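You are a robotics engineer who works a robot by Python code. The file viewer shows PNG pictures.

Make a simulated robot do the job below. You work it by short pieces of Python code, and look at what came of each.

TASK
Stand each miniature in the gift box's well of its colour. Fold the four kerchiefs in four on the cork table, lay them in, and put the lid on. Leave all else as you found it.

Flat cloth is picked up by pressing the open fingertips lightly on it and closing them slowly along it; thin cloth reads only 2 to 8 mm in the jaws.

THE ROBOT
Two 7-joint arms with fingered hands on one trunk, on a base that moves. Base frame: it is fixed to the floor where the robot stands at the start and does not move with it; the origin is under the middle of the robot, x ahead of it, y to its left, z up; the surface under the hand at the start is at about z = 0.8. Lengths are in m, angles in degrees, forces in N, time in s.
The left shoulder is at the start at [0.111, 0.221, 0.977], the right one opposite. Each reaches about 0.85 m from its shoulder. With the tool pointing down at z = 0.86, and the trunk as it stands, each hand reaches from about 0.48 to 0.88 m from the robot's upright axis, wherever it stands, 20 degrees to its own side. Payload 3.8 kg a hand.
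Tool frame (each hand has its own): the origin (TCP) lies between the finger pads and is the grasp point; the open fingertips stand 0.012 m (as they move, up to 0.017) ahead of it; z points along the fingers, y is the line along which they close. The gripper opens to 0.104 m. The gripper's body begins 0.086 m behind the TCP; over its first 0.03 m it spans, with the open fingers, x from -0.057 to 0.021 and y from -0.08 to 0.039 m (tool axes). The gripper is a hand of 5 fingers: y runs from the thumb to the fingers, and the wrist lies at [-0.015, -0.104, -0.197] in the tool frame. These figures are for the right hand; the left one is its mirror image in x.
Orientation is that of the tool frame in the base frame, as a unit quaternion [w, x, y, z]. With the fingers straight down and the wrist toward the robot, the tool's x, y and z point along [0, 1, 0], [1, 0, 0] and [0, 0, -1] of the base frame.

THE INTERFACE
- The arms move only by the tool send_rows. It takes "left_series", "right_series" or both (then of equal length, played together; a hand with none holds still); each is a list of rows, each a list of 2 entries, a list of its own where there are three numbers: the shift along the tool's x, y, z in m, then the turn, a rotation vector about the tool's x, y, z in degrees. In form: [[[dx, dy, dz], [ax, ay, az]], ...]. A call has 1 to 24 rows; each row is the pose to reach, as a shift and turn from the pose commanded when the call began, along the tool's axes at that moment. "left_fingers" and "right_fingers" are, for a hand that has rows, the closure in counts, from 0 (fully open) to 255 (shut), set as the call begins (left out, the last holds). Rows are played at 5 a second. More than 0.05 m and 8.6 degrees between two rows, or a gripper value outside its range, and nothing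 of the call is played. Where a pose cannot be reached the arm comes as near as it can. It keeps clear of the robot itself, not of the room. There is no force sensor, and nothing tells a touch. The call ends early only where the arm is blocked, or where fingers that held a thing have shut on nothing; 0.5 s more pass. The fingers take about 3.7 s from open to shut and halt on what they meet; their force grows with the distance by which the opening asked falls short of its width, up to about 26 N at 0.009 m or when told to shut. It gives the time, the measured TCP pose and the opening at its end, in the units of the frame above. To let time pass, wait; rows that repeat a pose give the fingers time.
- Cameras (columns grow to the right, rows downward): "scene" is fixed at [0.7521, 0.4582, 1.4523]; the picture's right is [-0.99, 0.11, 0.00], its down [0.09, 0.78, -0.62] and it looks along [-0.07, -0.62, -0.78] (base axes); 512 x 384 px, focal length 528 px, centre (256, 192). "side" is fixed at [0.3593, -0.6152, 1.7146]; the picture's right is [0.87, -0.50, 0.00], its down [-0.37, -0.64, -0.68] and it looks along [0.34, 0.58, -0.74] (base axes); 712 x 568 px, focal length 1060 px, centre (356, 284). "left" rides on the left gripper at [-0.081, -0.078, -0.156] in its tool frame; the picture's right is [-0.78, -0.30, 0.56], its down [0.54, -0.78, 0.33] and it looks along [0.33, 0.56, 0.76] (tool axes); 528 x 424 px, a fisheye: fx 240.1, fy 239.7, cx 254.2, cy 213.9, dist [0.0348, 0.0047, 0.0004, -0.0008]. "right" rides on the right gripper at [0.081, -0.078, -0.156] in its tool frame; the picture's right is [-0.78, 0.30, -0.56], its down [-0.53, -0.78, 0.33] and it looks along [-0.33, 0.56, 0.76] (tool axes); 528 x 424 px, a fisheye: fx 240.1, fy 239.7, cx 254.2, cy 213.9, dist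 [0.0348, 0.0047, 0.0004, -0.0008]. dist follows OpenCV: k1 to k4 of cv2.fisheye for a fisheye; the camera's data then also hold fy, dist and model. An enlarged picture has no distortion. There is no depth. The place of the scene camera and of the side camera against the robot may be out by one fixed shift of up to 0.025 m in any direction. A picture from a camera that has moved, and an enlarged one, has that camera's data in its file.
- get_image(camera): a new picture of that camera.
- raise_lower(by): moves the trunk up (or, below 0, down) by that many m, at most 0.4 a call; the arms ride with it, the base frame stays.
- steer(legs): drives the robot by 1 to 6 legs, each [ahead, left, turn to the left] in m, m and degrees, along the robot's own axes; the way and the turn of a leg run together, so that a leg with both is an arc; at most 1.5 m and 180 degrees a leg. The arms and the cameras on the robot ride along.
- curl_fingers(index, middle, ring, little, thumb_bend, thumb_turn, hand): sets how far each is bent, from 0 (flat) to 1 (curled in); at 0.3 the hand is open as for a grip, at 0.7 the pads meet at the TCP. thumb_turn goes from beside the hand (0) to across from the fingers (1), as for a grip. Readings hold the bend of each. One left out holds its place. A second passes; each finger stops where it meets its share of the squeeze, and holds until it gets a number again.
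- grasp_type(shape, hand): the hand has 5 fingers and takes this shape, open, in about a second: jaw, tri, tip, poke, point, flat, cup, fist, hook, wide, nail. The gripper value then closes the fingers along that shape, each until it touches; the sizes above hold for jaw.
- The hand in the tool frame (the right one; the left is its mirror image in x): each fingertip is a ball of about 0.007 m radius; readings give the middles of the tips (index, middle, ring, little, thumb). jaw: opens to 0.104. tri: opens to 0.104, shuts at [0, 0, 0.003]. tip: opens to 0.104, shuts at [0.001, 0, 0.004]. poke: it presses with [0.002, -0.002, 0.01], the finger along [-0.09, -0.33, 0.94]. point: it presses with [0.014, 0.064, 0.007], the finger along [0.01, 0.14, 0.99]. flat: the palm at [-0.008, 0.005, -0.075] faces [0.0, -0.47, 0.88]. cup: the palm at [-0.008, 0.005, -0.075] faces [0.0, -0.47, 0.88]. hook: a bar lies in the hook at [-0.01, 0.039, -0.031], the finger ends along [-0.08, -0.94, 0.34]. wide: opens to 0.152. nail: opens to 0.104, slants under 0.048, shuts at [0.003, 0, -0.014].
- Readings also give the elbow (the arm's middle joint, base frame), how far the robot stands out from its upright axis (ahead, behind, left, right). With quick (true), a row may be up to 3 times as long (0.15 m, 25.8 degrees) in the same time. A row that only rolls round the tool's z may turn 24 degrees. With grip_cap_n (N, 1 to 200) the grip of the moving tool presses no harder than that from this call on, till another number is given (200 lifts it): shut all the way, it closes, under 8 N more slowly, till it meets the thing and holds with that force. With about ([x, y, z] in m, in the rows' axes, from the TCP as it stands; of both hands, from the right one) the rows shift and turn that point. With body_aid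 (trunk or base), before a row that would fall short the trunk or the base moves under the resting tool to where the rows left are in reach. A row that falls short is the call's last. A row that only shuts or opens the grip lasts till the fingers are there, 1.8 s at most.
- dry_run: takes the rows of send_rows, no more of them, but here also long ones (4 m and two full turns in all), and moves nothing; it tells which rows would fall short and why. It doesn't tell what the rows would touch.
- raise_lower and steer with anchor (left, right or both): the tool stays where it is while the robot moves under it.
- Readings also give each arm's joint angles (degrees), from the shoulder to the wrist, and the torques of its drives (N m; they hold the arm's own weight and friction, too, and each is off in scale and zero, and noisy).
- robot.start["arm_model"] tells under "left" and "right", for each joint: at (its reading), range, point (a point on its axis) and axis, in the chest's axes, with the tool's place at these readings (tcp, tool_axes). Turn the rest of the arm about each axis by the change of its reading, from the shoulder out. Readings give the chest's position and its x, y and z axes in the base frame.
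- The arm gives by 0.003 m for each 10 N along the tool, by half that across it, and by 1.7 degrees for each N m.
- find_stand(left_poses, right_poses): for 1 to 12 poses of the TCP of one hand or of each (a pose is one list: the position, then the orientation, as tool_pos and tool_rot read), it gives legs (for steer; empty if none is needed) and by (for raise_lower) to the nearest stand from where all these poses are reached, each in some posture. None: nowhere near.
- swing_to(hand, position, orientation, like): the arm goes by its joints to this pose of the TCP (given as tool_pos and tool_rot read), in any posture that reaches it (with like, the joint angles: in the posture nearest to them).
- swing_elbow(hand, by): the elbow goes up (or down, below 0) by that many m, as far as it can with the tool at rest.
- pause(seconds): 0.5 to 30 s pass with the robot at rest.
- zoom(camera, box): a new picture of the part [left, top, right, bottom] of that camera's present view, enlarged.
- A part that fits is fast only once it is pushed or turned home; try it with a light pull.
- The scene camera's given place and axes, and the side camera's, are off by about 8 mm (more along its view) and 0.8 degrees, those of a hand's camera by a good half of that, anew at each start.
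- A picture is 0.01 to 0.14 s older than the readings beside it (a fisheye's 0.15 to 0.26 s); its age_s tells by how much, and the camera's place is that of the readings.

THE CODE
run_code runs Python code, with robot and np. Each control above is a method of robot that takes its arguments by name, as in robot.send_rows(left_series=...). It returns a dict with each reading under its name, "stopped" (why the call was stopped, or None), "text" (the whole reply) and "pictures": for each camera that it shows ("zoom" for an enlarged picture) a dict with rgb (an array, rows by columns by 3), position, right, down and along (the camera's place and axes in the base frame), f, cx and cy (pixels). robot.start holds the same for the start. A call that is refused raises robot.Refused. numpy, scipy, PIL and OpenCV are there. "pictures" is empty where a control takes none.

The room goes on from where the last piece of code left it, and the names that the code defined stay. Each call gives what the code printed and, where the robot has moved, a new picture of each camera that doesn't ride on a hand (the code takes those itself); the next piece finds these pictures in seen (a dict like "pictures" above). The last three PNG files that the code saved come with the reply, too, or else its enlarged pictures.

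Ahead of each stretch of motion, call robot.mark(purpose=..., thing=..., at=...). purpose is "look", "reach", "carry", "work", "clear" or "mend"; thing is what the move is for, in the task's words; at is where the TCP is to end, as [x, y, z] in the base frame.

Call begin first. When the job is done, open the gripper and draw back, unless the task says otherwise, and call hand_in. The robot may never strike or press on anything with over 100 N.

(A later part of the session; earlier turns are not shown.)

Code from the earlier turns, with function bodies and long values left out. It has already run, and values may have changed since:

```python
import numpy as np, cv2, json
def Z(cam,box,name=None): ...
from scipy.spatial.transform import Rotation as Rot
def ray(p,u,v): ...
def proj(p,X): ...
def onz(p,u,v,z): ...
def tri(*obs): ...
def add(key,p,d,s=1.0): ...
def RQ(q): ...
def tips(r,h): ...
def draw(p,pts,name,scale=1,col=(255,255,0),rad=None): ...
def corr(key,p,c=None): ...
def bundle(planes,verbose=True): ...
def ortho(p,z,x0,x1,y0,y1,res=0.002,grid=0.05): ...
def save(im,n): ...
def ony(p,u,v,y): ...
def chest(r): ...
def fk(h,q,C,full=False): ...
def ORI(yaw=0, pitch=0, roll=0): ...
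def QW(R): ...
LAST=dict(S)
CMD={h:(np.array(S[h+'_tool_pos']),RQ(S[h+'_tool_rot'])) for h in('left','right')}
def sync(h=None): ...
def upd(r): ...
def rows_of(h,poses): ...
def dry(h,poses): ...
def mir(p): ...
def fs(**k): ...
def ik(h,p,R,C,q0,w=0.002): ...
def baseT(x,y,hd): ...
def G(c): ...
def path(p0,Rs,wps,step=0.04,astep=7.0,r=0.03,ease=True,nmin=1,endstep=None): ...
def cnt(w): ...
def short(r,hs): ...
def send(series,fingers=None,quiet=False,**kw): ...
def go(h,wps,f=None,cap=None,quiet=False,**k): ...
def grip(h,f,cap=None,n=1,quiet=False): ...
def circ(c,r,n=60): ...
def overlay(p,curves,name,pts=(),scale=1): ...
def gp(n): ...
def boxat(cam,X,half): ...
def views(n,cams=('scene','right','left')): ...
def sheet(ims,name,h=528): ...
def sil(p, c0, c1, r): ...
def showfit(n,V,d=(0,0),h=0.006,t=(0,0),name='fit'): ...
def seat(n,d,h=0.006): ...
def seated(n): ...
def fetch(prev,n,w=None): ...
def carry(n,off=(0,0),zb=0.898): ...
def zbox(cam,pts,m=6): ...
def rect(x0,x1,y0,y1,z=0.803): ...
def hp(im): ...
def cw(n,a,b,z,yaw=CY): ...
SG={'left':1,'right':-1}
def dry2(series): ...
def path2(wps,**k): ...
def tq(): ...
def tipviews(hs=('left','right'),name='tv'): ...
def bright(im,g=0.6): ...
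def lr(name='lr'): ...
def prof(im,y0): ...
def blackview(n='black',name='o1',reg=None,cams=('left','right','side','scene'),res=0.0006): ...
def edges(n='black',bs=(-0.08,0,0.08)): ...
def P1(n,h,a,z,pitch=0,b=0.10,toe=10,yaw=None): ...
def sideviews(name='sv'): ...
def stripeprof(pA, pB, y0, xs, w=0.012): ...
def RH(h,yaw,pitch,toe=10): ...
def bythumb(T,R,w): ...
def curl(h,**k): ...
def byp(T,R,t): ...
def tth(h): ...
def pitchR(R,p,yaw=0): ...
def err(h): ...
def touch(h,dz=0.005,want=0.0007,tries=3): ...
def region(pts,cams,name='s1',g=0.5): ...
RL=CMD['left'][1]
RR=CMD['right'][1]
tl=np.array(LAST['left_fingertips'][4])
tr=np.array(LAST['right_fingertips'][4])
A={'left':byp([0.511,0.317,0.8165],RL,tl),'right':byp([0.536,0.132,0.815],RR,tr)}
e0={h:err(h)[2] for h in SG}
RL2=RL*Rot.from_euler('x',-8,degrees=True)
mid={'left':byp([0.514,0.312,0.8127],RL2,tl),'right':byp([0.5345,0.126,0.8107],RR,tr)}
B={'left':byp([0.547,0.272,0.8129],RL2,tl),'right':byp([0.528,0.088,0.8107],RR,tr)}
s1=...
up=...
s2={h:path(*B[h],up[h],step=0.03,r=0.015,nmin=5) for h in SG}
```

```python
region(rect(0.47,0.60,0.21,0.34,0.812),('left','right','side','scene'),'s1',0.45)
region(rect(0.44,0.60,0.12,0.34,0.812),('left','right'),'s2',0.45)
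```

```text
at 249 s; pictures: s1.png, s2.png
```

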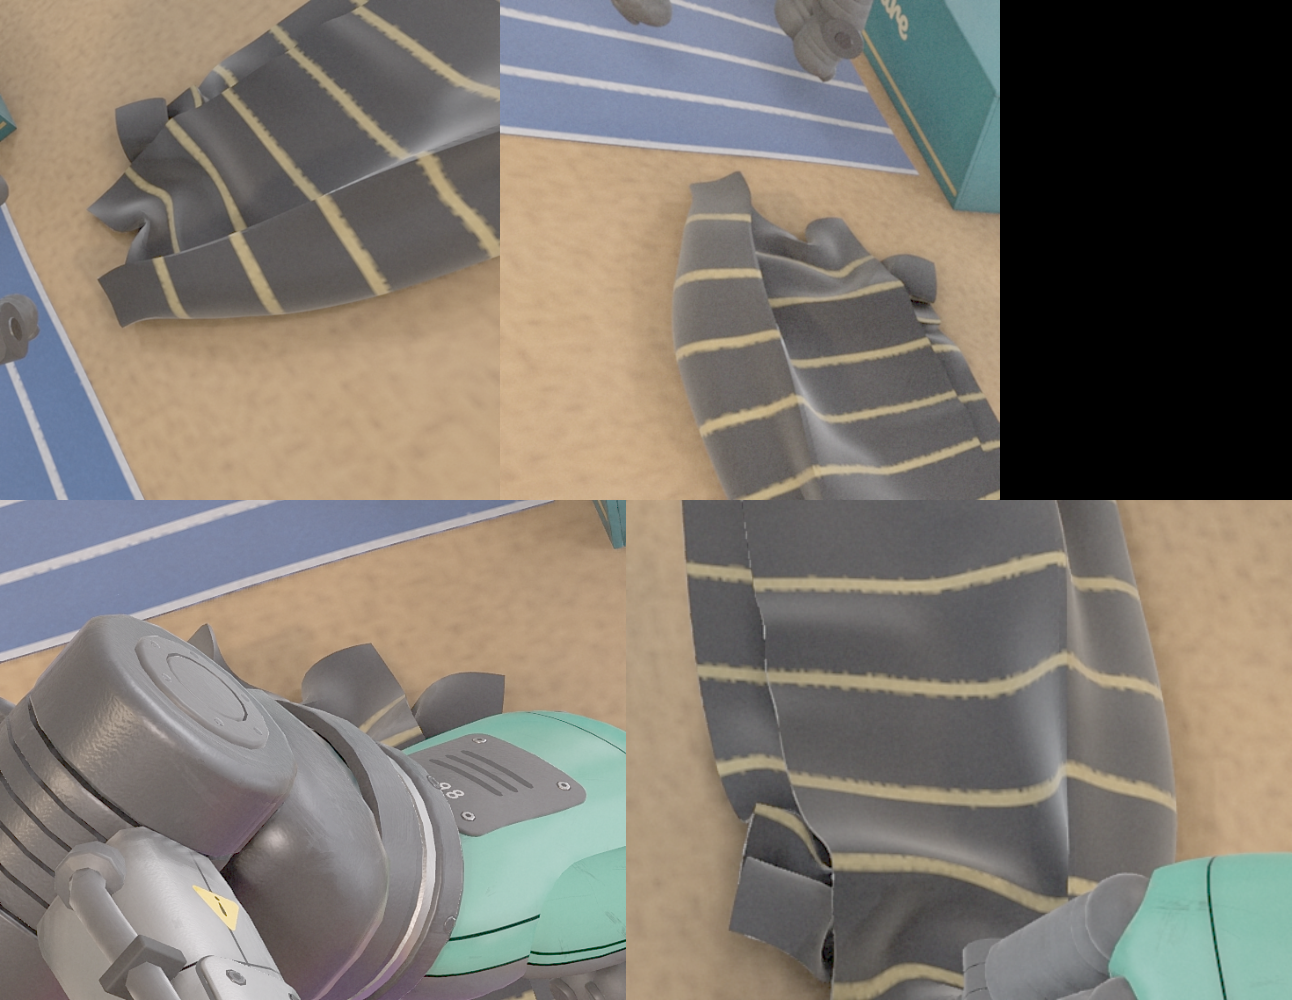

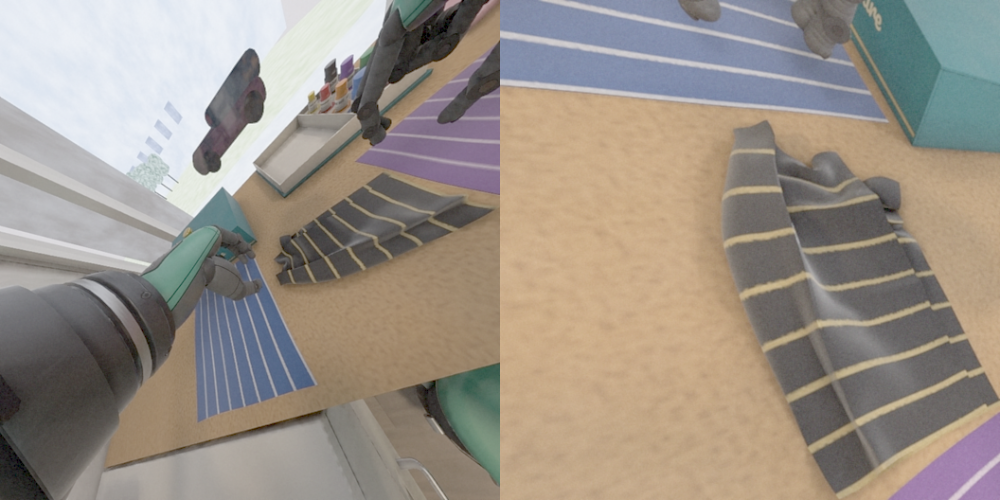

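```python
SH=[]
def region(pts,cams,name='s1',g=0.5,H=500,ncol=2):
    global SH
    SH=[];ims=[]
    for cam in cams:
        try:
            p=zbox(cam,pts,1);im=bright(p['rgb'],g);s=H/im.shape[0]
            ims.append(cv2.resize(im,(int(round(im.shape[1]*s)),H)));SH.append(dict(p=p,s=s,cam=cam,w=ims[-1].shape[1]))
        except Exception as ex: print(cam,str(ex)[:60])
    rows=[]
    for i in range(0,len(ims),ncol):
        x=0
        for j in range(i,min(i+ncol,len(ims))): SH[j]['o']=(x,H*(i//ncol));SH[j]['H']=H;x+=SH[j]['w']
        rows.append(np.hstack(ims[i:i+ncol]))
    Wm=max(r.shape[1] for r in rows)
    save(np.vstack([np.pad(r,((0,0),(0,Wm-r.shape[1]),(0,0))) for r in rows]),name)
def shray(u,v):
    for d in SH:
        if d['o'][0]<=u<d['o'][0]+d['w'] and d['o'][1]<=v<d['o'][1]+d['H']:
            p=d['p'];uu=(u-d['o'][0]+0.5)/d['s']-0.5;vv=(v-d['o'][1]+0.5)/d['s']-0.5
            w=np.array(p['along'])+np.array(p['right'])*(uu-p['cx'])/p['f']+np.array(p['down'])*(vv-p['cy'])/p['f']
            return np.array(p['position']),w/np.linalg.norm(w)
def st(*uv):
    Rr=[shray(*x) for x in uv];A_=sum(np.eye(3)-np.outer(d,d) for o,d in Rr);b=sum((np.eye(3)-np.outer(d,d))@o for o,d in Rr)
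    X=np.linalg.solve(A_,b);return X.round(4),[round(1000*np.linalg.norm(np.cross(X-o,d)),1) for o,d in Rr]
def sz(u,v,z=0.805):
    o,d=shray(u,v);return (o+d*(z-o[2])/d[2]).round(4)
region(rect(0.47,0.60,0.21,0.34,0.812),('left','right','side','scene'),'s1',0.45)
print('hem corner',st((98,280),(742,172)))
print('hem s1',st((158,260),(751,217)))
print('hem s2',st((235,233),(761,272)))
print('hem s3',st((323,195),(779,335)))
print('hem s4',st((425,155),(800,398)))
print('roll corner',st((122,326),(692,185)))
print('roll s1',st((181,318),(688,218)))
print('roll s2',st((275,314),(677,277)))
print('roll s3',st((385,292),(677,354)))
print('top corner',st((88,210),(838,218),(371,643)))
print('low corner',st((115,105),(934,262),(504,675),(730,932)))
print('top s1',st((130,170),(870,258)),'s2',st((170,121),(902,284)),'s3',st((227,91),(926,340)),'s4',st((275,28),(955,392)))
```

```text
hem corner (array([0.5251, 0.3163, 0.8263]), [np.float64(0.5), np.float64(0.5)])
hem s1 (array([0.515 , 0.2911, 0.8285]), [np.float64(0.6), np.float64(0.6)])
hem s2 (array([0.5037, 0.2628, 0.8306]), [np.float64(0.4), np.float64(0.4)])
hem s3 (array([0.4947, 0.2334, 0.8314]), [np.float64(0.2), np.float64(0.2)])
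hem s4 (array([0.4859, 0.2049, 0.8322]), [np.float64(0.4), np.float64(0.4)])
roll corner (array([0.5086, 0.322 , 0.8132]), [np.float64(0.4), np.float64(0.4)])
roll s1 (array([0.4956, 0.299 , 0.8202]), [np.float64(1.2), np.float64(1.2)])
roll s2 (array([0.4781, 0.2719, 0.821 ]), [np.float64(1.6), np.float64(1.6)])
roll s3 (array([0.464 , 0.2418, 0.8184]), [np.float64(0.3), np.float64(0.3)])
top corner (array([0.5634, 0.3049, 0.81  ]), [np.float64(0.3), np.float64(0.4), np.float64(0.1)])
low corner (array([0.589 , 0.2628, 0.8229]), [np.float64(1.8), np.float64(0.3), np.float64(1.2), np.float64(1.6)])
top s1 (array([0.5632, 0.277 , 0.8131]), [np.float64(0.3), np.float64(0.3)]) s2 (array([0.5603, 0.2497, 0.8272]), [np.float64(0.1), np.float64(0.1)]) s3 (array([0.5598, 0.2232, 0.8161]), [np.float64(0.1), np.float64(0.1)]) s4 (array([0.5608, 0.192 , 0.8178]), [np.float64(5.2), np.float64(5.2)])
at 249 s; pictures: s1.png
```

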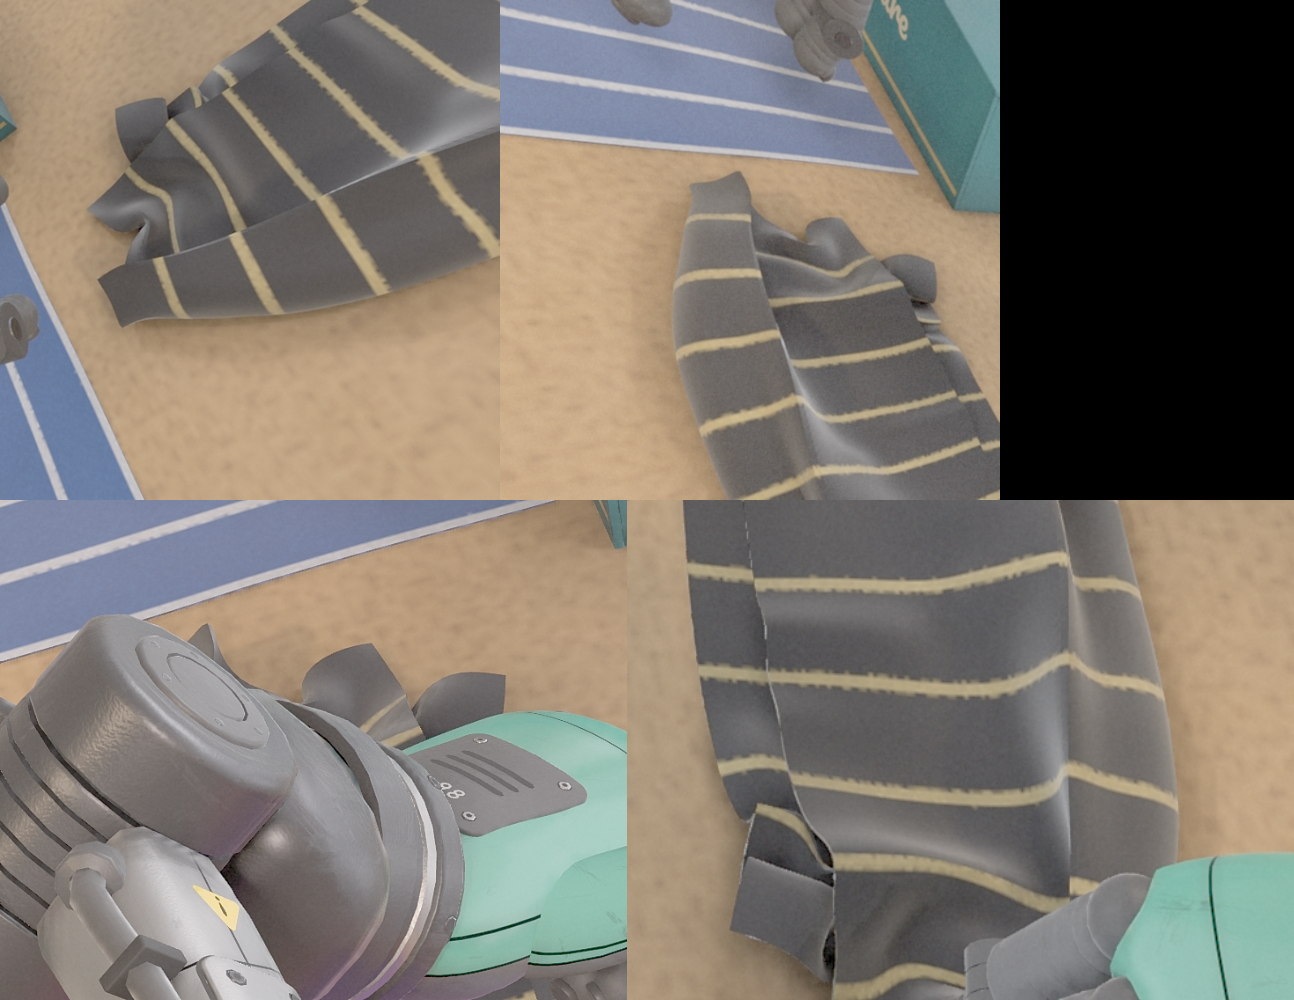

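```python
Ra=ORI(-20,-14,6)
ti=np.array([-0.0077,0.075/2+0.0072,0.003])
Pa=byp([0.578,0.258,0.838],Ra,ti)
print(dry('left',[Pa,byp([0.578,0.303,0.812],Ra,ti),byp([0.53,0.27,0.822],Ra,ti),byp([0.46,0.285,0.814],Ra,ti)]))
robot.mark(purpose='mend',thing='black kerchief',at=Pa[0].round(3).tolist())
go('left',[(Pa[0]+[-0.003,0.005,0.02],Ra),Pa],f=cnt(0.075),step=0.02,astep=4,r=0.02)
print(np.round(tips(LAST,'left'),4),LAST['left_fingertips'])
region(rect(0.53,0.61,0.22,0.32,0.82),('left','right','side','scene'),'s1',0.45)
```

```text
every row is in reach
left fingertips at the last pose, as now bent (base frame): [[0.44, 0.292, 0.818], [0.446, 0.307, 0.819], [0.435, 0.322, 0.886], [0.44, 0.331, 0.893], [0.398, 0.315, 0.831]]
t=251.0 stopped=None
 left: pos [0.5402, 0.2795, 0.851] err_mm [-0.4  0.1 -1.5] rot_err [-0.1  0.   0.2] open 0.0764 q [102.7, 37.5, -65.6, 96.2, 73.4, -89.6, 14.9] left joints allow a turn about the tool's z of: [90.0, -140.0]
[[0.5761 0.2567 0.8355]
 [0.5826 0.2724 0.837 ]
 [0.5538 0.2951 0.9089]
 [0.558  0.3048 0.9174]
 [0.4976 0.295  0.8587]] [[-0.0097, 0.044, 0.004], [0.0073, 0.0444, 0.0041], [0.0252, -0.0067, -0.0557], [0.0365, -0.0081, -0.063], [-0.0002, -0.0459, 0.0035]]
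at 251 s; pictures: scene, side, s1.png
```

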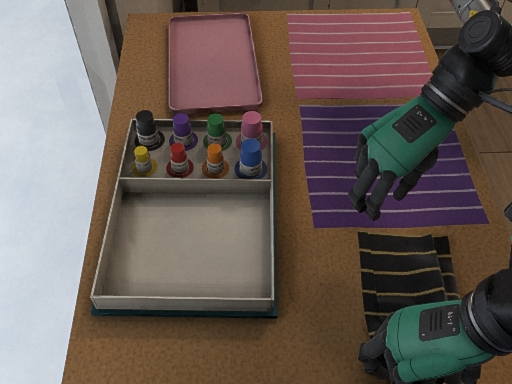

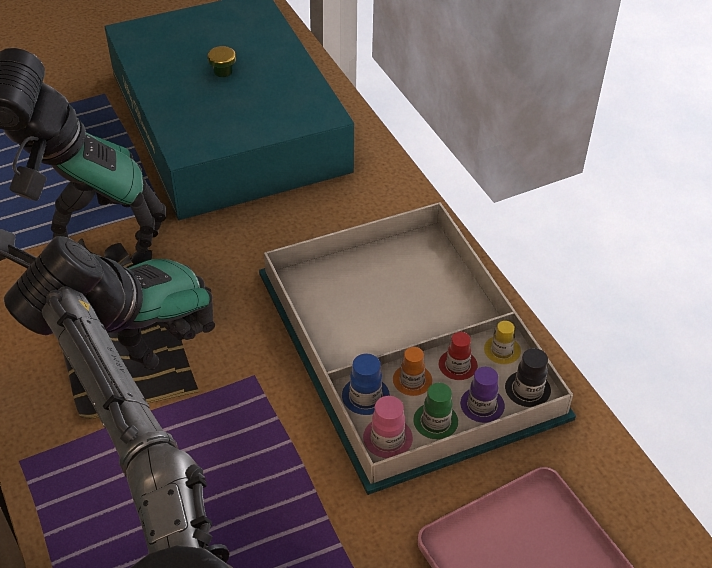

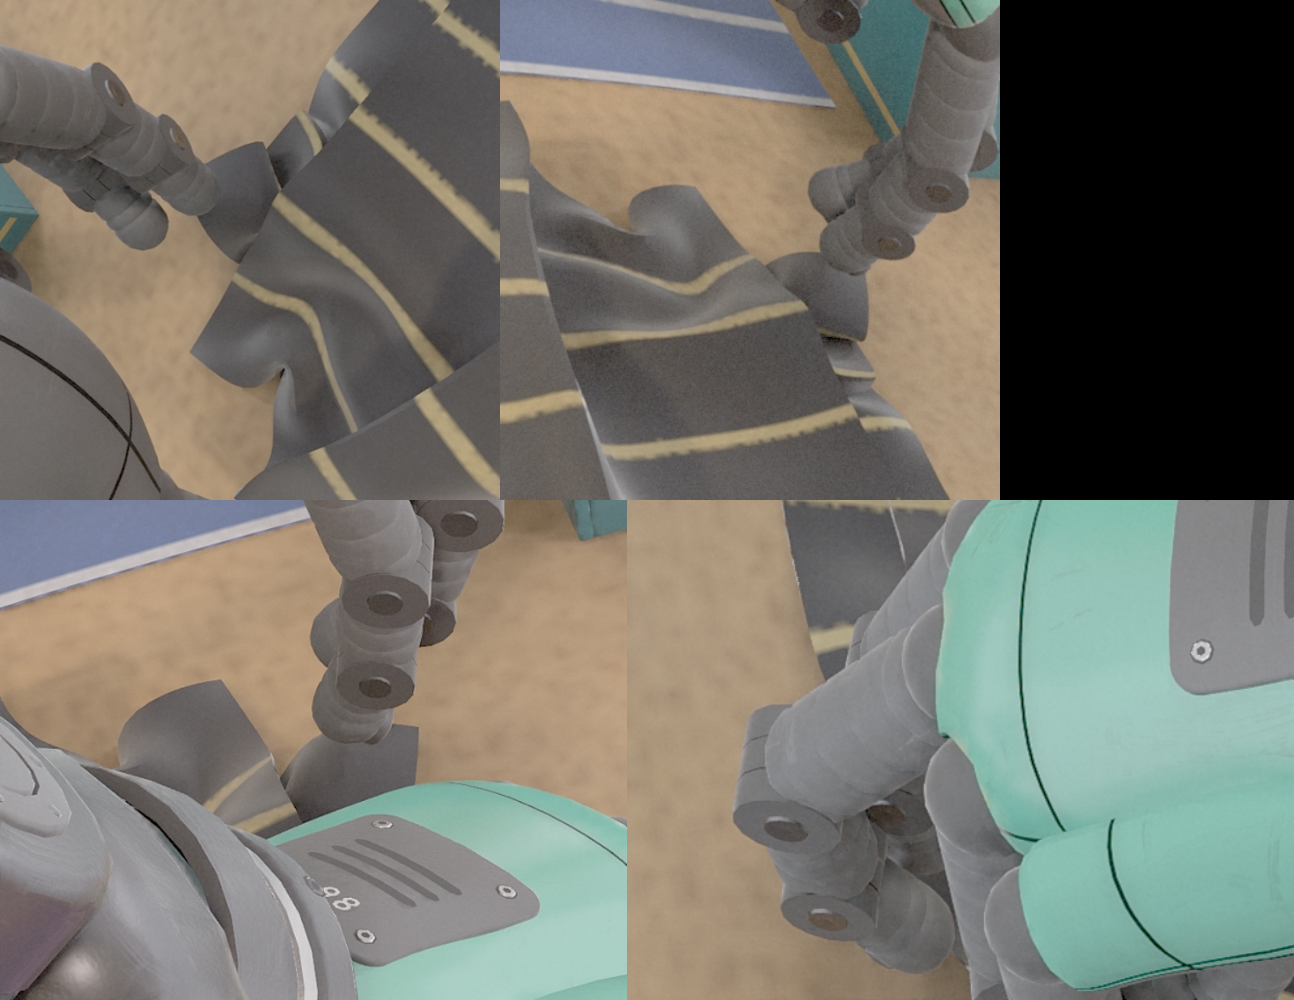

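```python
ti=np.array(LAST['left_fingertips'][0])
W=[byp([0.579,0.262,0.8155],Ra,ti),byp([0.580,0.272,0.8135],Ra,ti),byp([0.578,0.300,0.8125],Ra,ti)]
robot.mark(purpose='mend',thing='black kerchief',at=W[-1][0].round(3).tolist())
go('left',W,step=0.009,r=0.003)
print(np.round(tips(LAST,'left')[[0,1,4]],4))
region(rect(0.53,0.61,0.22,0.32,0.815),('left','right','side','scene'),'s1',0.45)
```

```text
t=253.2 stopped=None
 left: pos [0.5417, 0.3227, 0.8273] err_mm [-0.5 -0.2 -0.7] rot_err [-0.2 -0.   0.1] open 0.076 q [101.1, 42.7, -66.6, 95.2, 74.4, -85.6, 9.4] left joints allow a turn about the tool's z of: [90.0, -150.0]
[[0.5776 0.2999 0.8119]
 [0.5841 0.3155 0.8134]
 [0.4991 0.3383 0.8349]]
at 253 s; pictures: scene, side, s1.png
```

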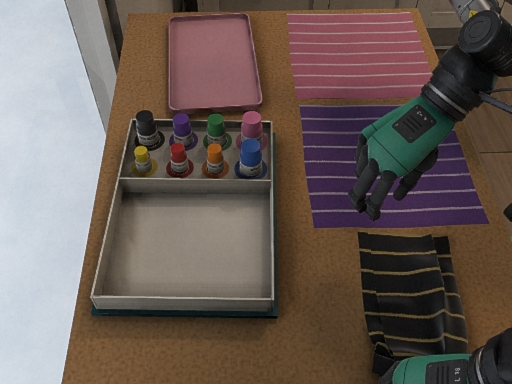

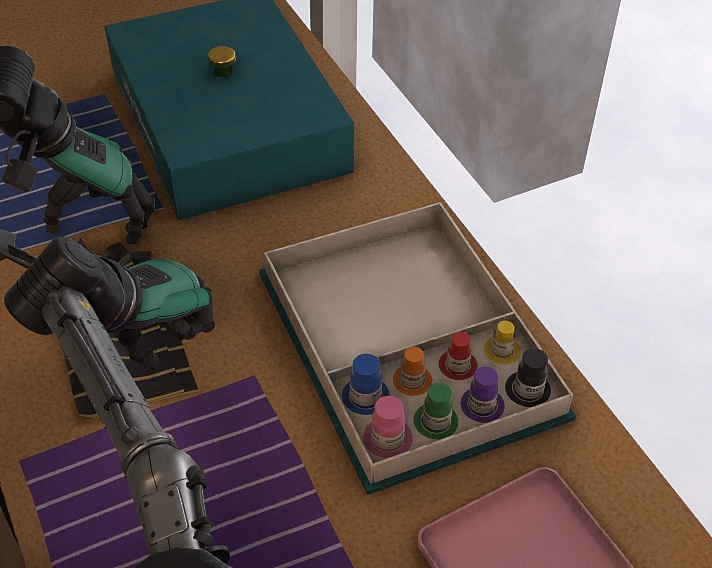

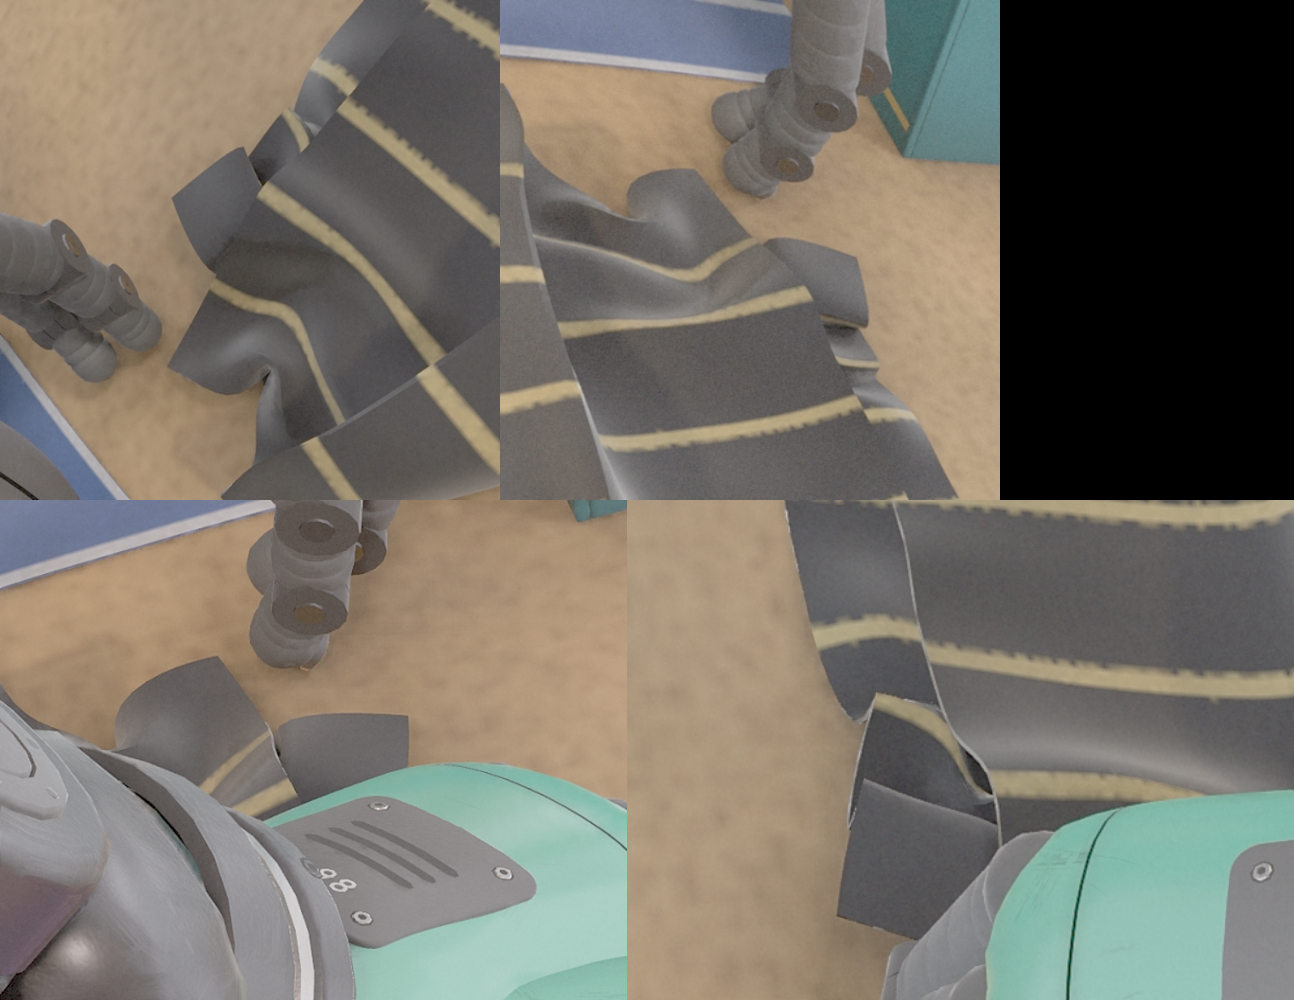

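```python
W=[byp([0.580,0.296,0.836],Ra,ti),byp([0.578,0.2515,0.836],Ra,ti),byp([0.578,0.2515,0.8165],Ra,ti)]
robot.mark(purpose='mend',thing='black kerchief',at=W[-1][0].round(3).tolist())
go('left',W,step=0.02,r=0.008)
e0=err('left')[2]
send({'left':[byp([0.578,0.2515,0.8122],Ra,ti)]})
print(e0,np.round(tips(LAST,'left')[[0,1,4]],4))
region(rect(0.53,0.61,0.22,0.32,0.815),('left','right','side','scene'),'s1',0.45)
```

```text
t=254.9 stopped=None
 left: pos [0.5421, 0.2742, 0.8311] err_mm [-0.1 -0.2 -0.9] rot_err [-0.  -0.1  0.1] open 0.0764 q [102.9, 37.8, -68.5, 96.9, 73.1, -86.9, 16.1] left joints allow a turn about the tool's z of: [90.0, -140.0]
t=255.4 stopped=None
 left: pos [0.5413, 0.2742, 0.8276] err_mm [-0.9 -0.2 -0.1] rot_err [-0.2 -0.   0.1] open 0.0764 q [102.4, 38.1, -68.6, 97.3, 72.9, -86.5, 16.2] left joints allow a turn about the tool's z of: [90.0, -140.0]
-0.0008882929409135265 [[0.5772 0.2514 0.8122]
 [0.5837 0.267  0.8137]
 [0.4987 0.2898 0.8352]]
at 255 s; pictures: scene, side, s1.png
```

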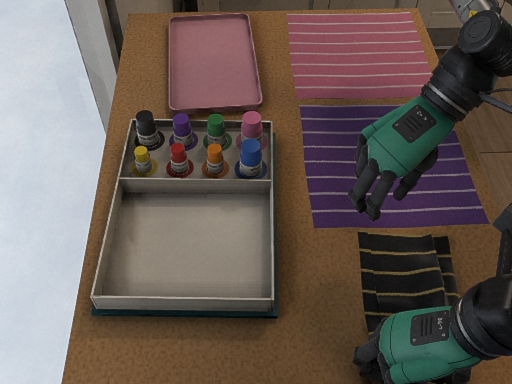

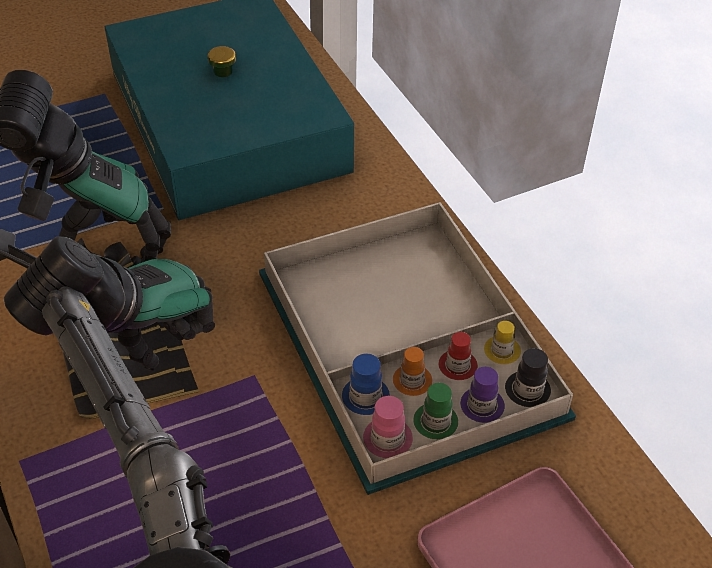

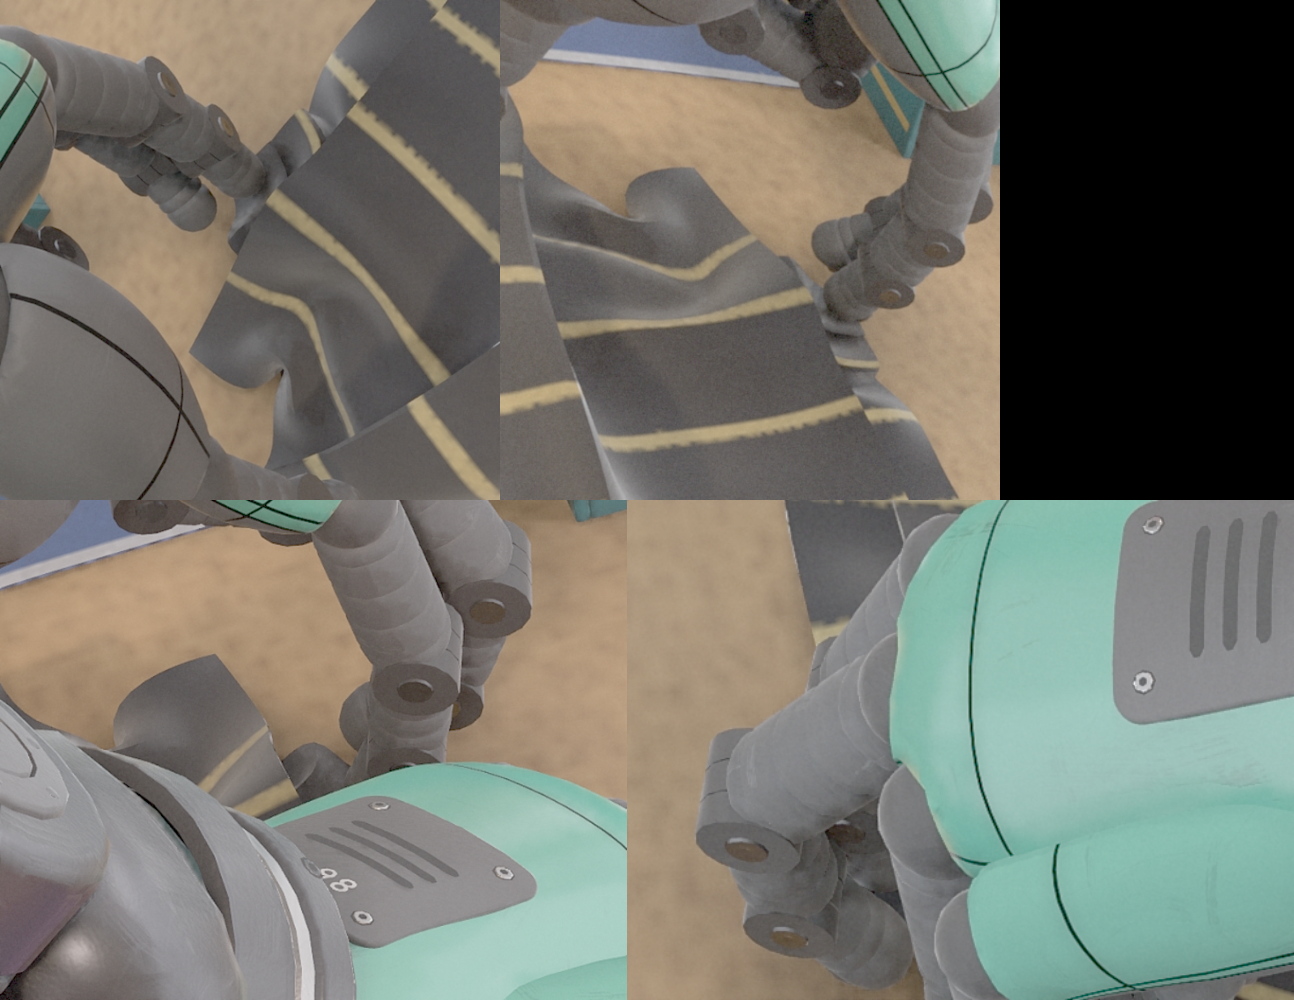

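```python
W=[byp([0.579,0.270,0.8118],Ra,ti),byp([0.580,0.297,0.8116],Ra,ti)]
robot.mark(purpose='mend',thing='black kerchief',at=W[-1][0].round(3).tolist())
go('left',W,step=0.008,r=0.003)
print(np.round(tips(LAST,'left')[[0,1,4]],4))
region(rect(0.53,0.61,0.22,0.32,0.815),('left','right','side','scene'),'s1',0.45)
```

```text
t=257.3 stopped=None
 left: pos [0.544, 0.3196, 0.827] err_mm [-0.2 -0.3 -0.1] rot_err [-0.3 -0.3  0. ] open 0.0757 q [101.3, 42.2, -66.8, 94.8, 74.3, -85.3, 9.5] left joints allow a turn about the tool's z of: [90.0, -150.0]
[[0.5799 0.2967 0.8118]
 [0.5864 0.3123 0.8133]
 [0.5014 0.3353 0.8344]]
at 257 s; pictures: scene, side, s1.png
```

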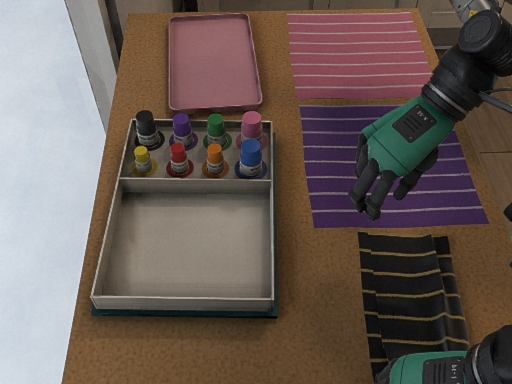

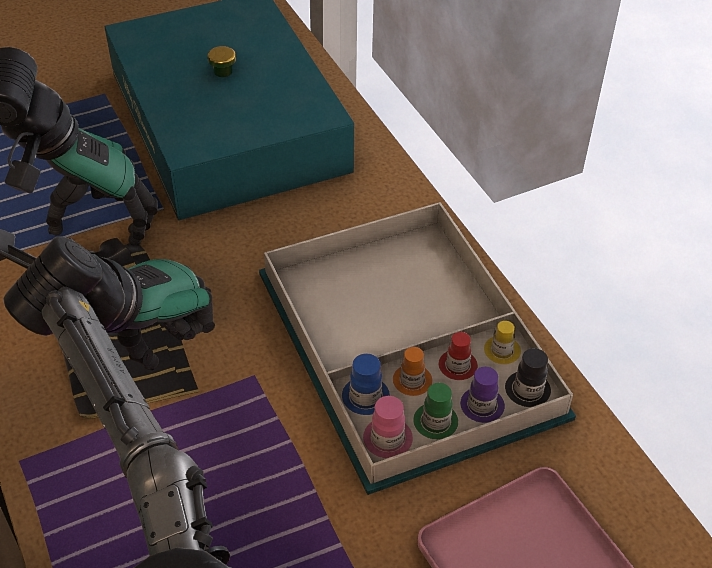

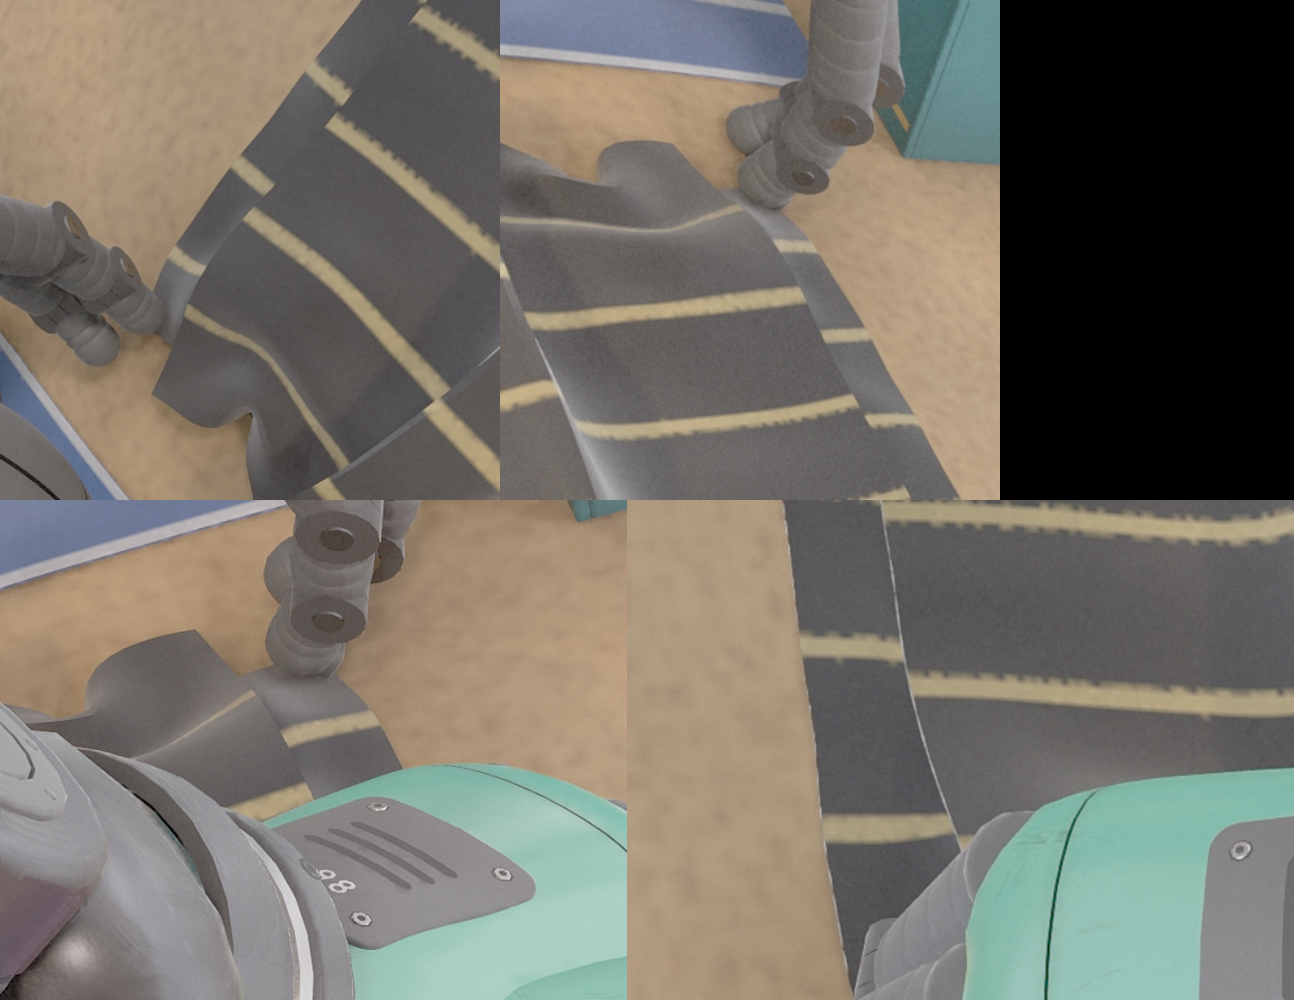

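```python
W1=path(*CMD['left'],[byp([0.5805,0.305,0.8116],Ra,ti)],step=0.006,nmin=2)
Rb=ORI(-20,-14,0)
W2=path(*W1[-1],[byp([0.578,0.305,0.842],Ra,ti),byp([0.532,0.268,0.843],Rb,ti)],step=0.025,r=0.012)
robot.mark(purpose='mend',thing='black kerchief',at=W2[-1][0].round(3).tolist())
send({'left':W1+W2})
region(rect(0.46,0.60,0.19,0.34,0.812),('left','right','side','scene'),'s1',0.45)
```

```text
t=259.2 stopped=None
 left: pos [0.4955, 0.2912, 0.8564] err_mm [-0.6 -0.2 -1.1] rot_err [-0.  -0.1 -0. ] open 0.076 q [101.7, 46.6, -63.2, 104.4, 81.4, -89.1, 17.8] left joints allow a turn about the tool's z of: [100.0, -150.0]
at 259 s; pictures: scene, side, s1.png
```

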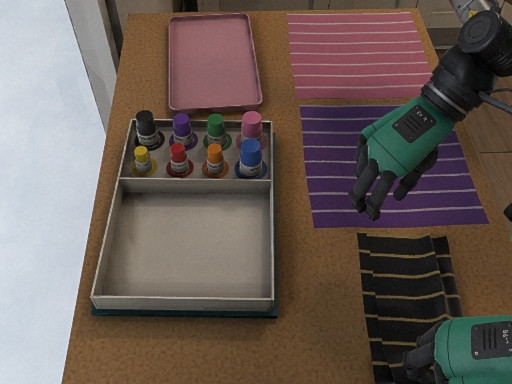

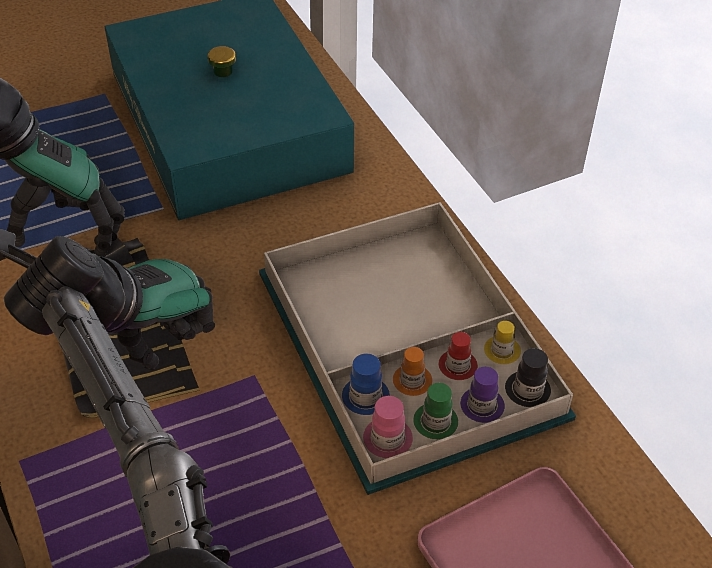

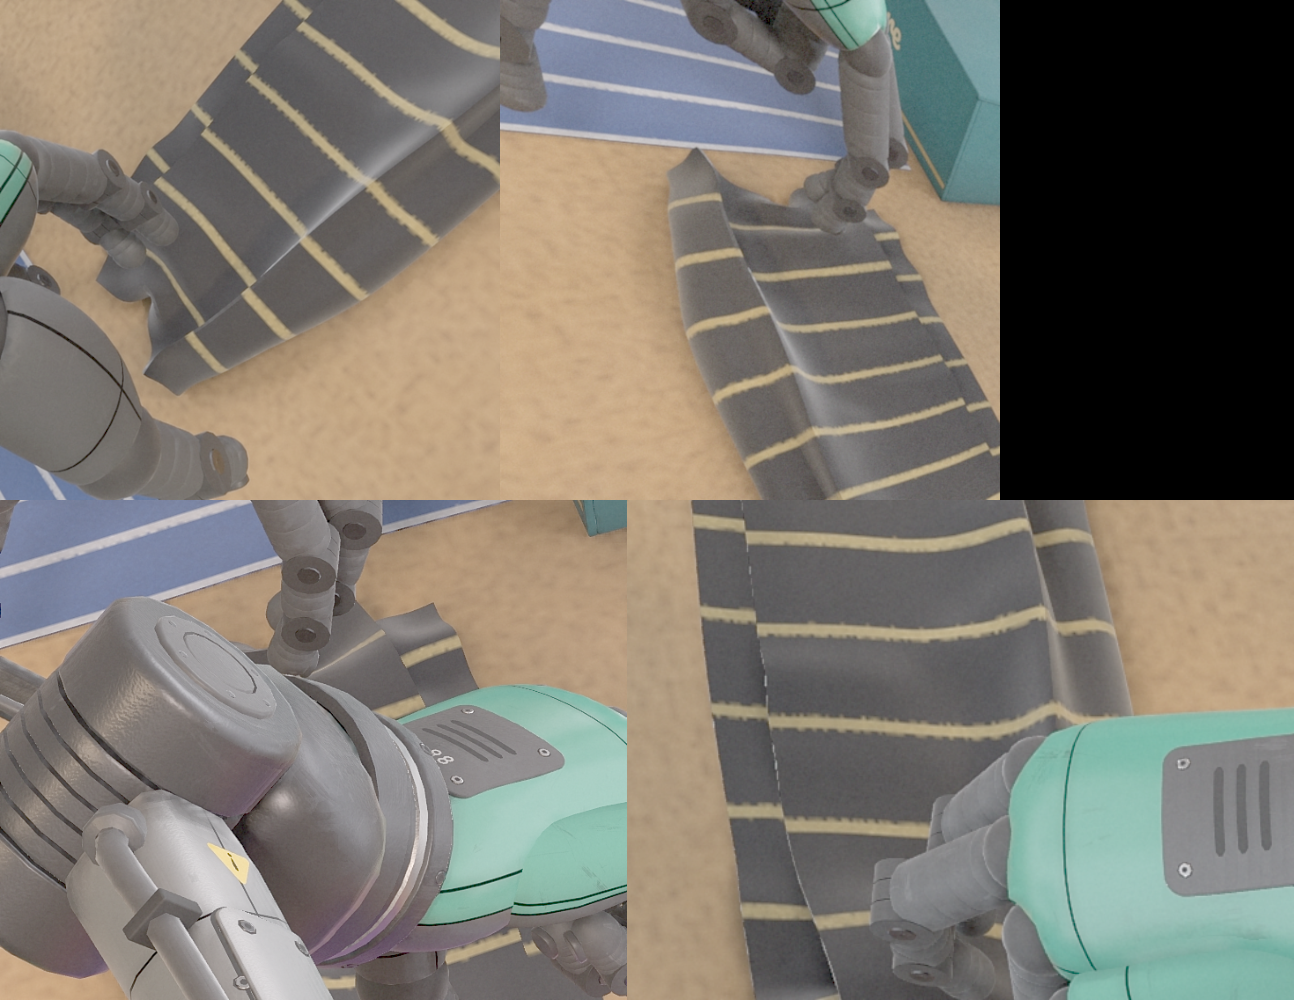

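```python
print('hem corner',st((145,372),(696,148)))
print('hem s1',st((189,335),(720,197)))
print('hem s2',st((244,291),(740,254)))
print('hem s3',st((303,238),(767,312)))
print('hem s4',st((370,183),(792,370)))
print('hem s5',st((447,126),(815,433)))
print('roll corner',st((180,393),(668,172)))
print('roll s1',st((219,370),(670,207)))
print('roll s2',st((288,336),(678,265)))
print('roll s3',st((363,297),(690,335)))
print('top s2',st((160,181),(890,266)),'s3',st((205,130),(914,317)),'s4',st((250,79),(941,358)),'s5',st((300,25),(963,404)))
print('low s2',st((148,153),(921,277)),'s3',st((196,106),(941,320)),'s4',st((237,54),(964,362)))
blackview('black','o1',reg=(0.38,0.66,0.02,0.40))
```

```text
hem corner (array([0.5053, 0.3212, 0.8315]), [np.float64(0.1), np.float64(0.1)])
hem s1 (array([0.5015, 0.2972, 0.8288]), [np.float64(0.4), np.float64(0.4)])
hem s2 (array([0.4949, 0.269 , 0.8263]), [np.float64(0.2), np.float64(0.2)])
hem s3 (array([0.4896, 0.2388, 0.8258]), [np.float64(0.3), np.float64(0.3)])
hem s4 (array([0.4829, 0.2087, 0.8264]), [np.float64(0.0), np.float64(0.0)])
hem s5 (array([0.4752, 0.1786, 0.8244]), [np.float64(0.2), np.float64(0.2)])
roll corner (array([0.4934, 0.3232, 0.8158]), [np.float64(0.6), np.float64(0.6)])
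roll s1 (array([0.4852, 0.3026, 0.818 ]), [np.float64(0.1), np.float64(0.1)])
roll s2 (array([0.4728, 0.2724, 0.819 ]), [np.float64(0.5), np.float64(0.5)])
roll s3 (array([0.4617, 0.2433, 0.8126]), [np.float64(0.4), np.float64(0.4)])
top s2 (array([0.5634, 0.2581, 0.816 ]), [np.float64(0.8), np.float64(0.8)]) s3 (array([0.5623, 0.2274, 0.8088]), [np.float64(0.4), np.float64(0.4)]) s4 (array([0.5602, 0.1975, 0.8082]), [np.float64(0.7), np.float64(0.7)]) s5 (array([0.5566, 0.1666, 0.8048]), [np.float64(0.0), np.float64(0.0)])
low s2 (array([0.583 , 0.2523, 0.8084]), [np.float64(0.7), np.float64(0.7)]) s3 (array([0.576 , 0.2207, 0.8084]), [np.float64(1.0), np.float64(1.0)]) s4 (array([0.5745, 0.1908, 0.8057]), [np.float64(0.2), np.float64(0.2)])
at 259 s; pictures: o1.png
```

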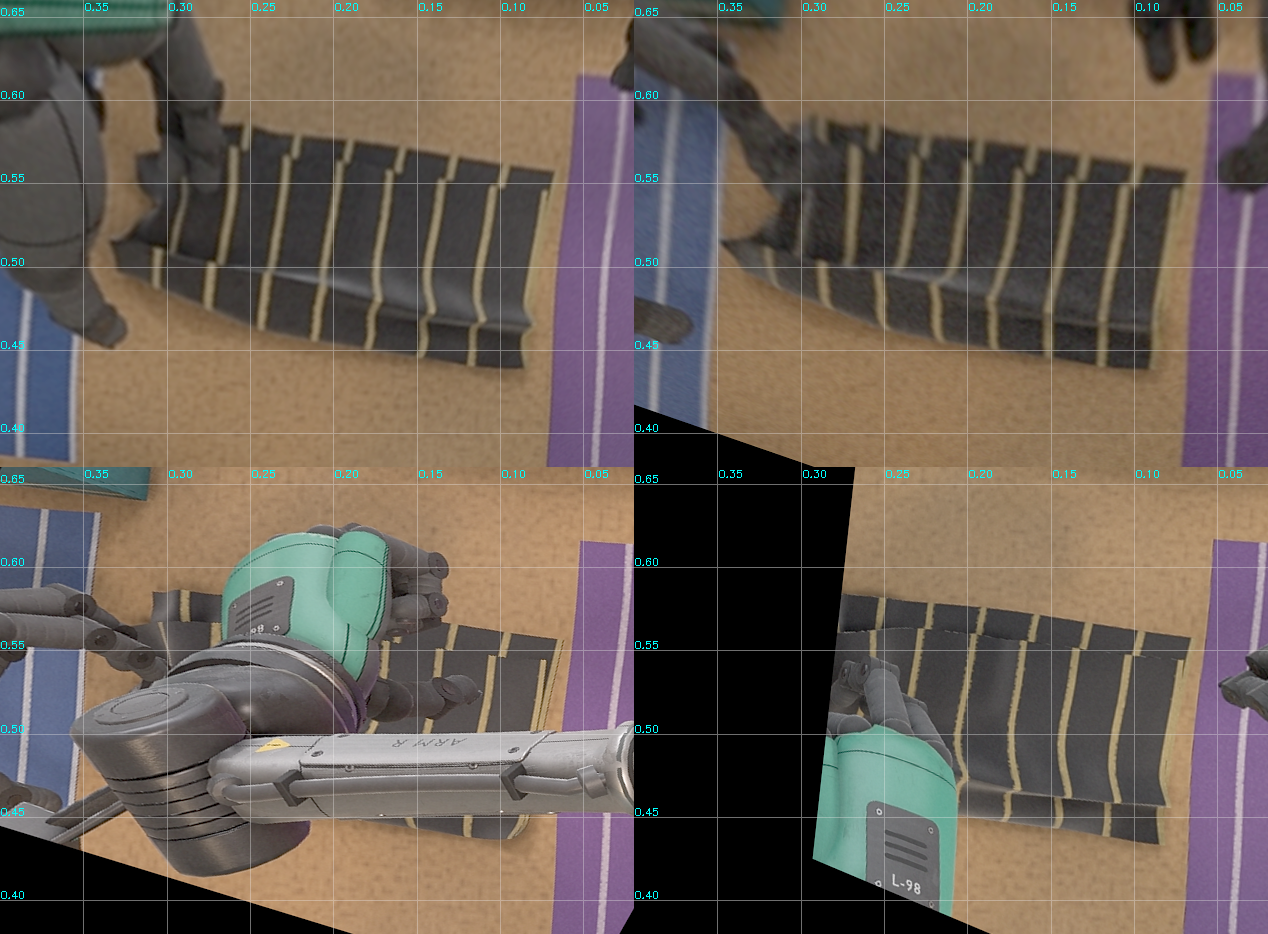

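```python
print(LAST['right_fingertips'],LAST['right_opening'])
RF=ORI(73,-2,-4)
print('tool x,y,z',RF.apply(np.eye(3)).round(2))
F=np.array([0.553,0.192,0.8145]);M=np.array([0.461,0.207,0.817])
for yl,pl,rl in [(0,5,0),(10,5,0),(20,5,0),(-10,5,0),(10,0,0),(20,8,-10),(20,8,10)]:
    RM=ORI(yl,pl,rl)
    t=dry2({'left':[(M+[0,0.02,0.04],RM),(M,RM)],'right':[(F+[0,-0.03,0.04],RF),(F,RF)]})
    print(yl,pl,rl,[l for l in t.split('\n') if 'fingertips' not in l])
print({k:v['range'] for k,v in enumerate(robot.start['arm_model']['right']['joints'])} if 'joints' in robot.start['arm_model']['right'] else robot.start['arm_model']['right'])
```

```text
[[0.0088, 0.0244, 0.0042], [-0.0072, 0.0246, 0.0046], [-0.0249, -0.0073, -0.0559], [-0.0372, -0.0078, -0.0618], [-0.0003, -0.0246, 0.0038]] 0.0343
tool x,y,z [[-0.95  0.29 -0.07]
 [ 0.29  0.96 -0.03]
 [ 0.06 -0.05 -1.  ]]
0 5 0 ['every row is in reach']
10 5 0 ['every row is in reach']
20 5 0 ['every row is in reach']
-10 5 0 ['every row is in reach']
10 0 0 ['every row is in reach']
20 8 -10 ['every row is in reach']
20 8 10 ['every row is in reach']
{'at': [111.99, 63.77, -59.19, 132.68, 77.47, -98.5, 63.94], 'range': [[-66.0, 170.0], [-23.0, 147.0], [-147.0, 147.0], [2.0, 144.0], [-164.0, 164.0], [-115.0, 115.0], [-172.0, 172.0]], 'point': [[0.0396, -0.1521, 0.0002], [0.0396, -0.2211, 0.0002], [0.0755, -0.2997, 0.0147], [0.1747, -0.4718, 0.0711], [0.2052, -0.3906, 0.1371], [0.2289, -0.1928, 0.2373], [0.2755, -0.1927, 0.2081]], 'axis': [[0.0, -1.0, 0.0], [0.3747, 0.0, -0.9271], [0.4098, -0.897, 0.1656], [-0.7479, -0.2264, 0.6241], [0.1062, 0.8872, 0.4491], [0.4775, -0.4417, 0.7596], [0.847, 0.0012, -0.5317]], 'slides': [False, False, False, False, False, False, False], 'tcp': [0.3968, -0.1774, 0.0903], 'tool_axes': [[0.0004, 1.0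, 0.0029], [0.9343, -0.0014, 0.3564], [0.3564, 0.0026, -0.9343]]}
at 259 s; pictures: scene, side
```

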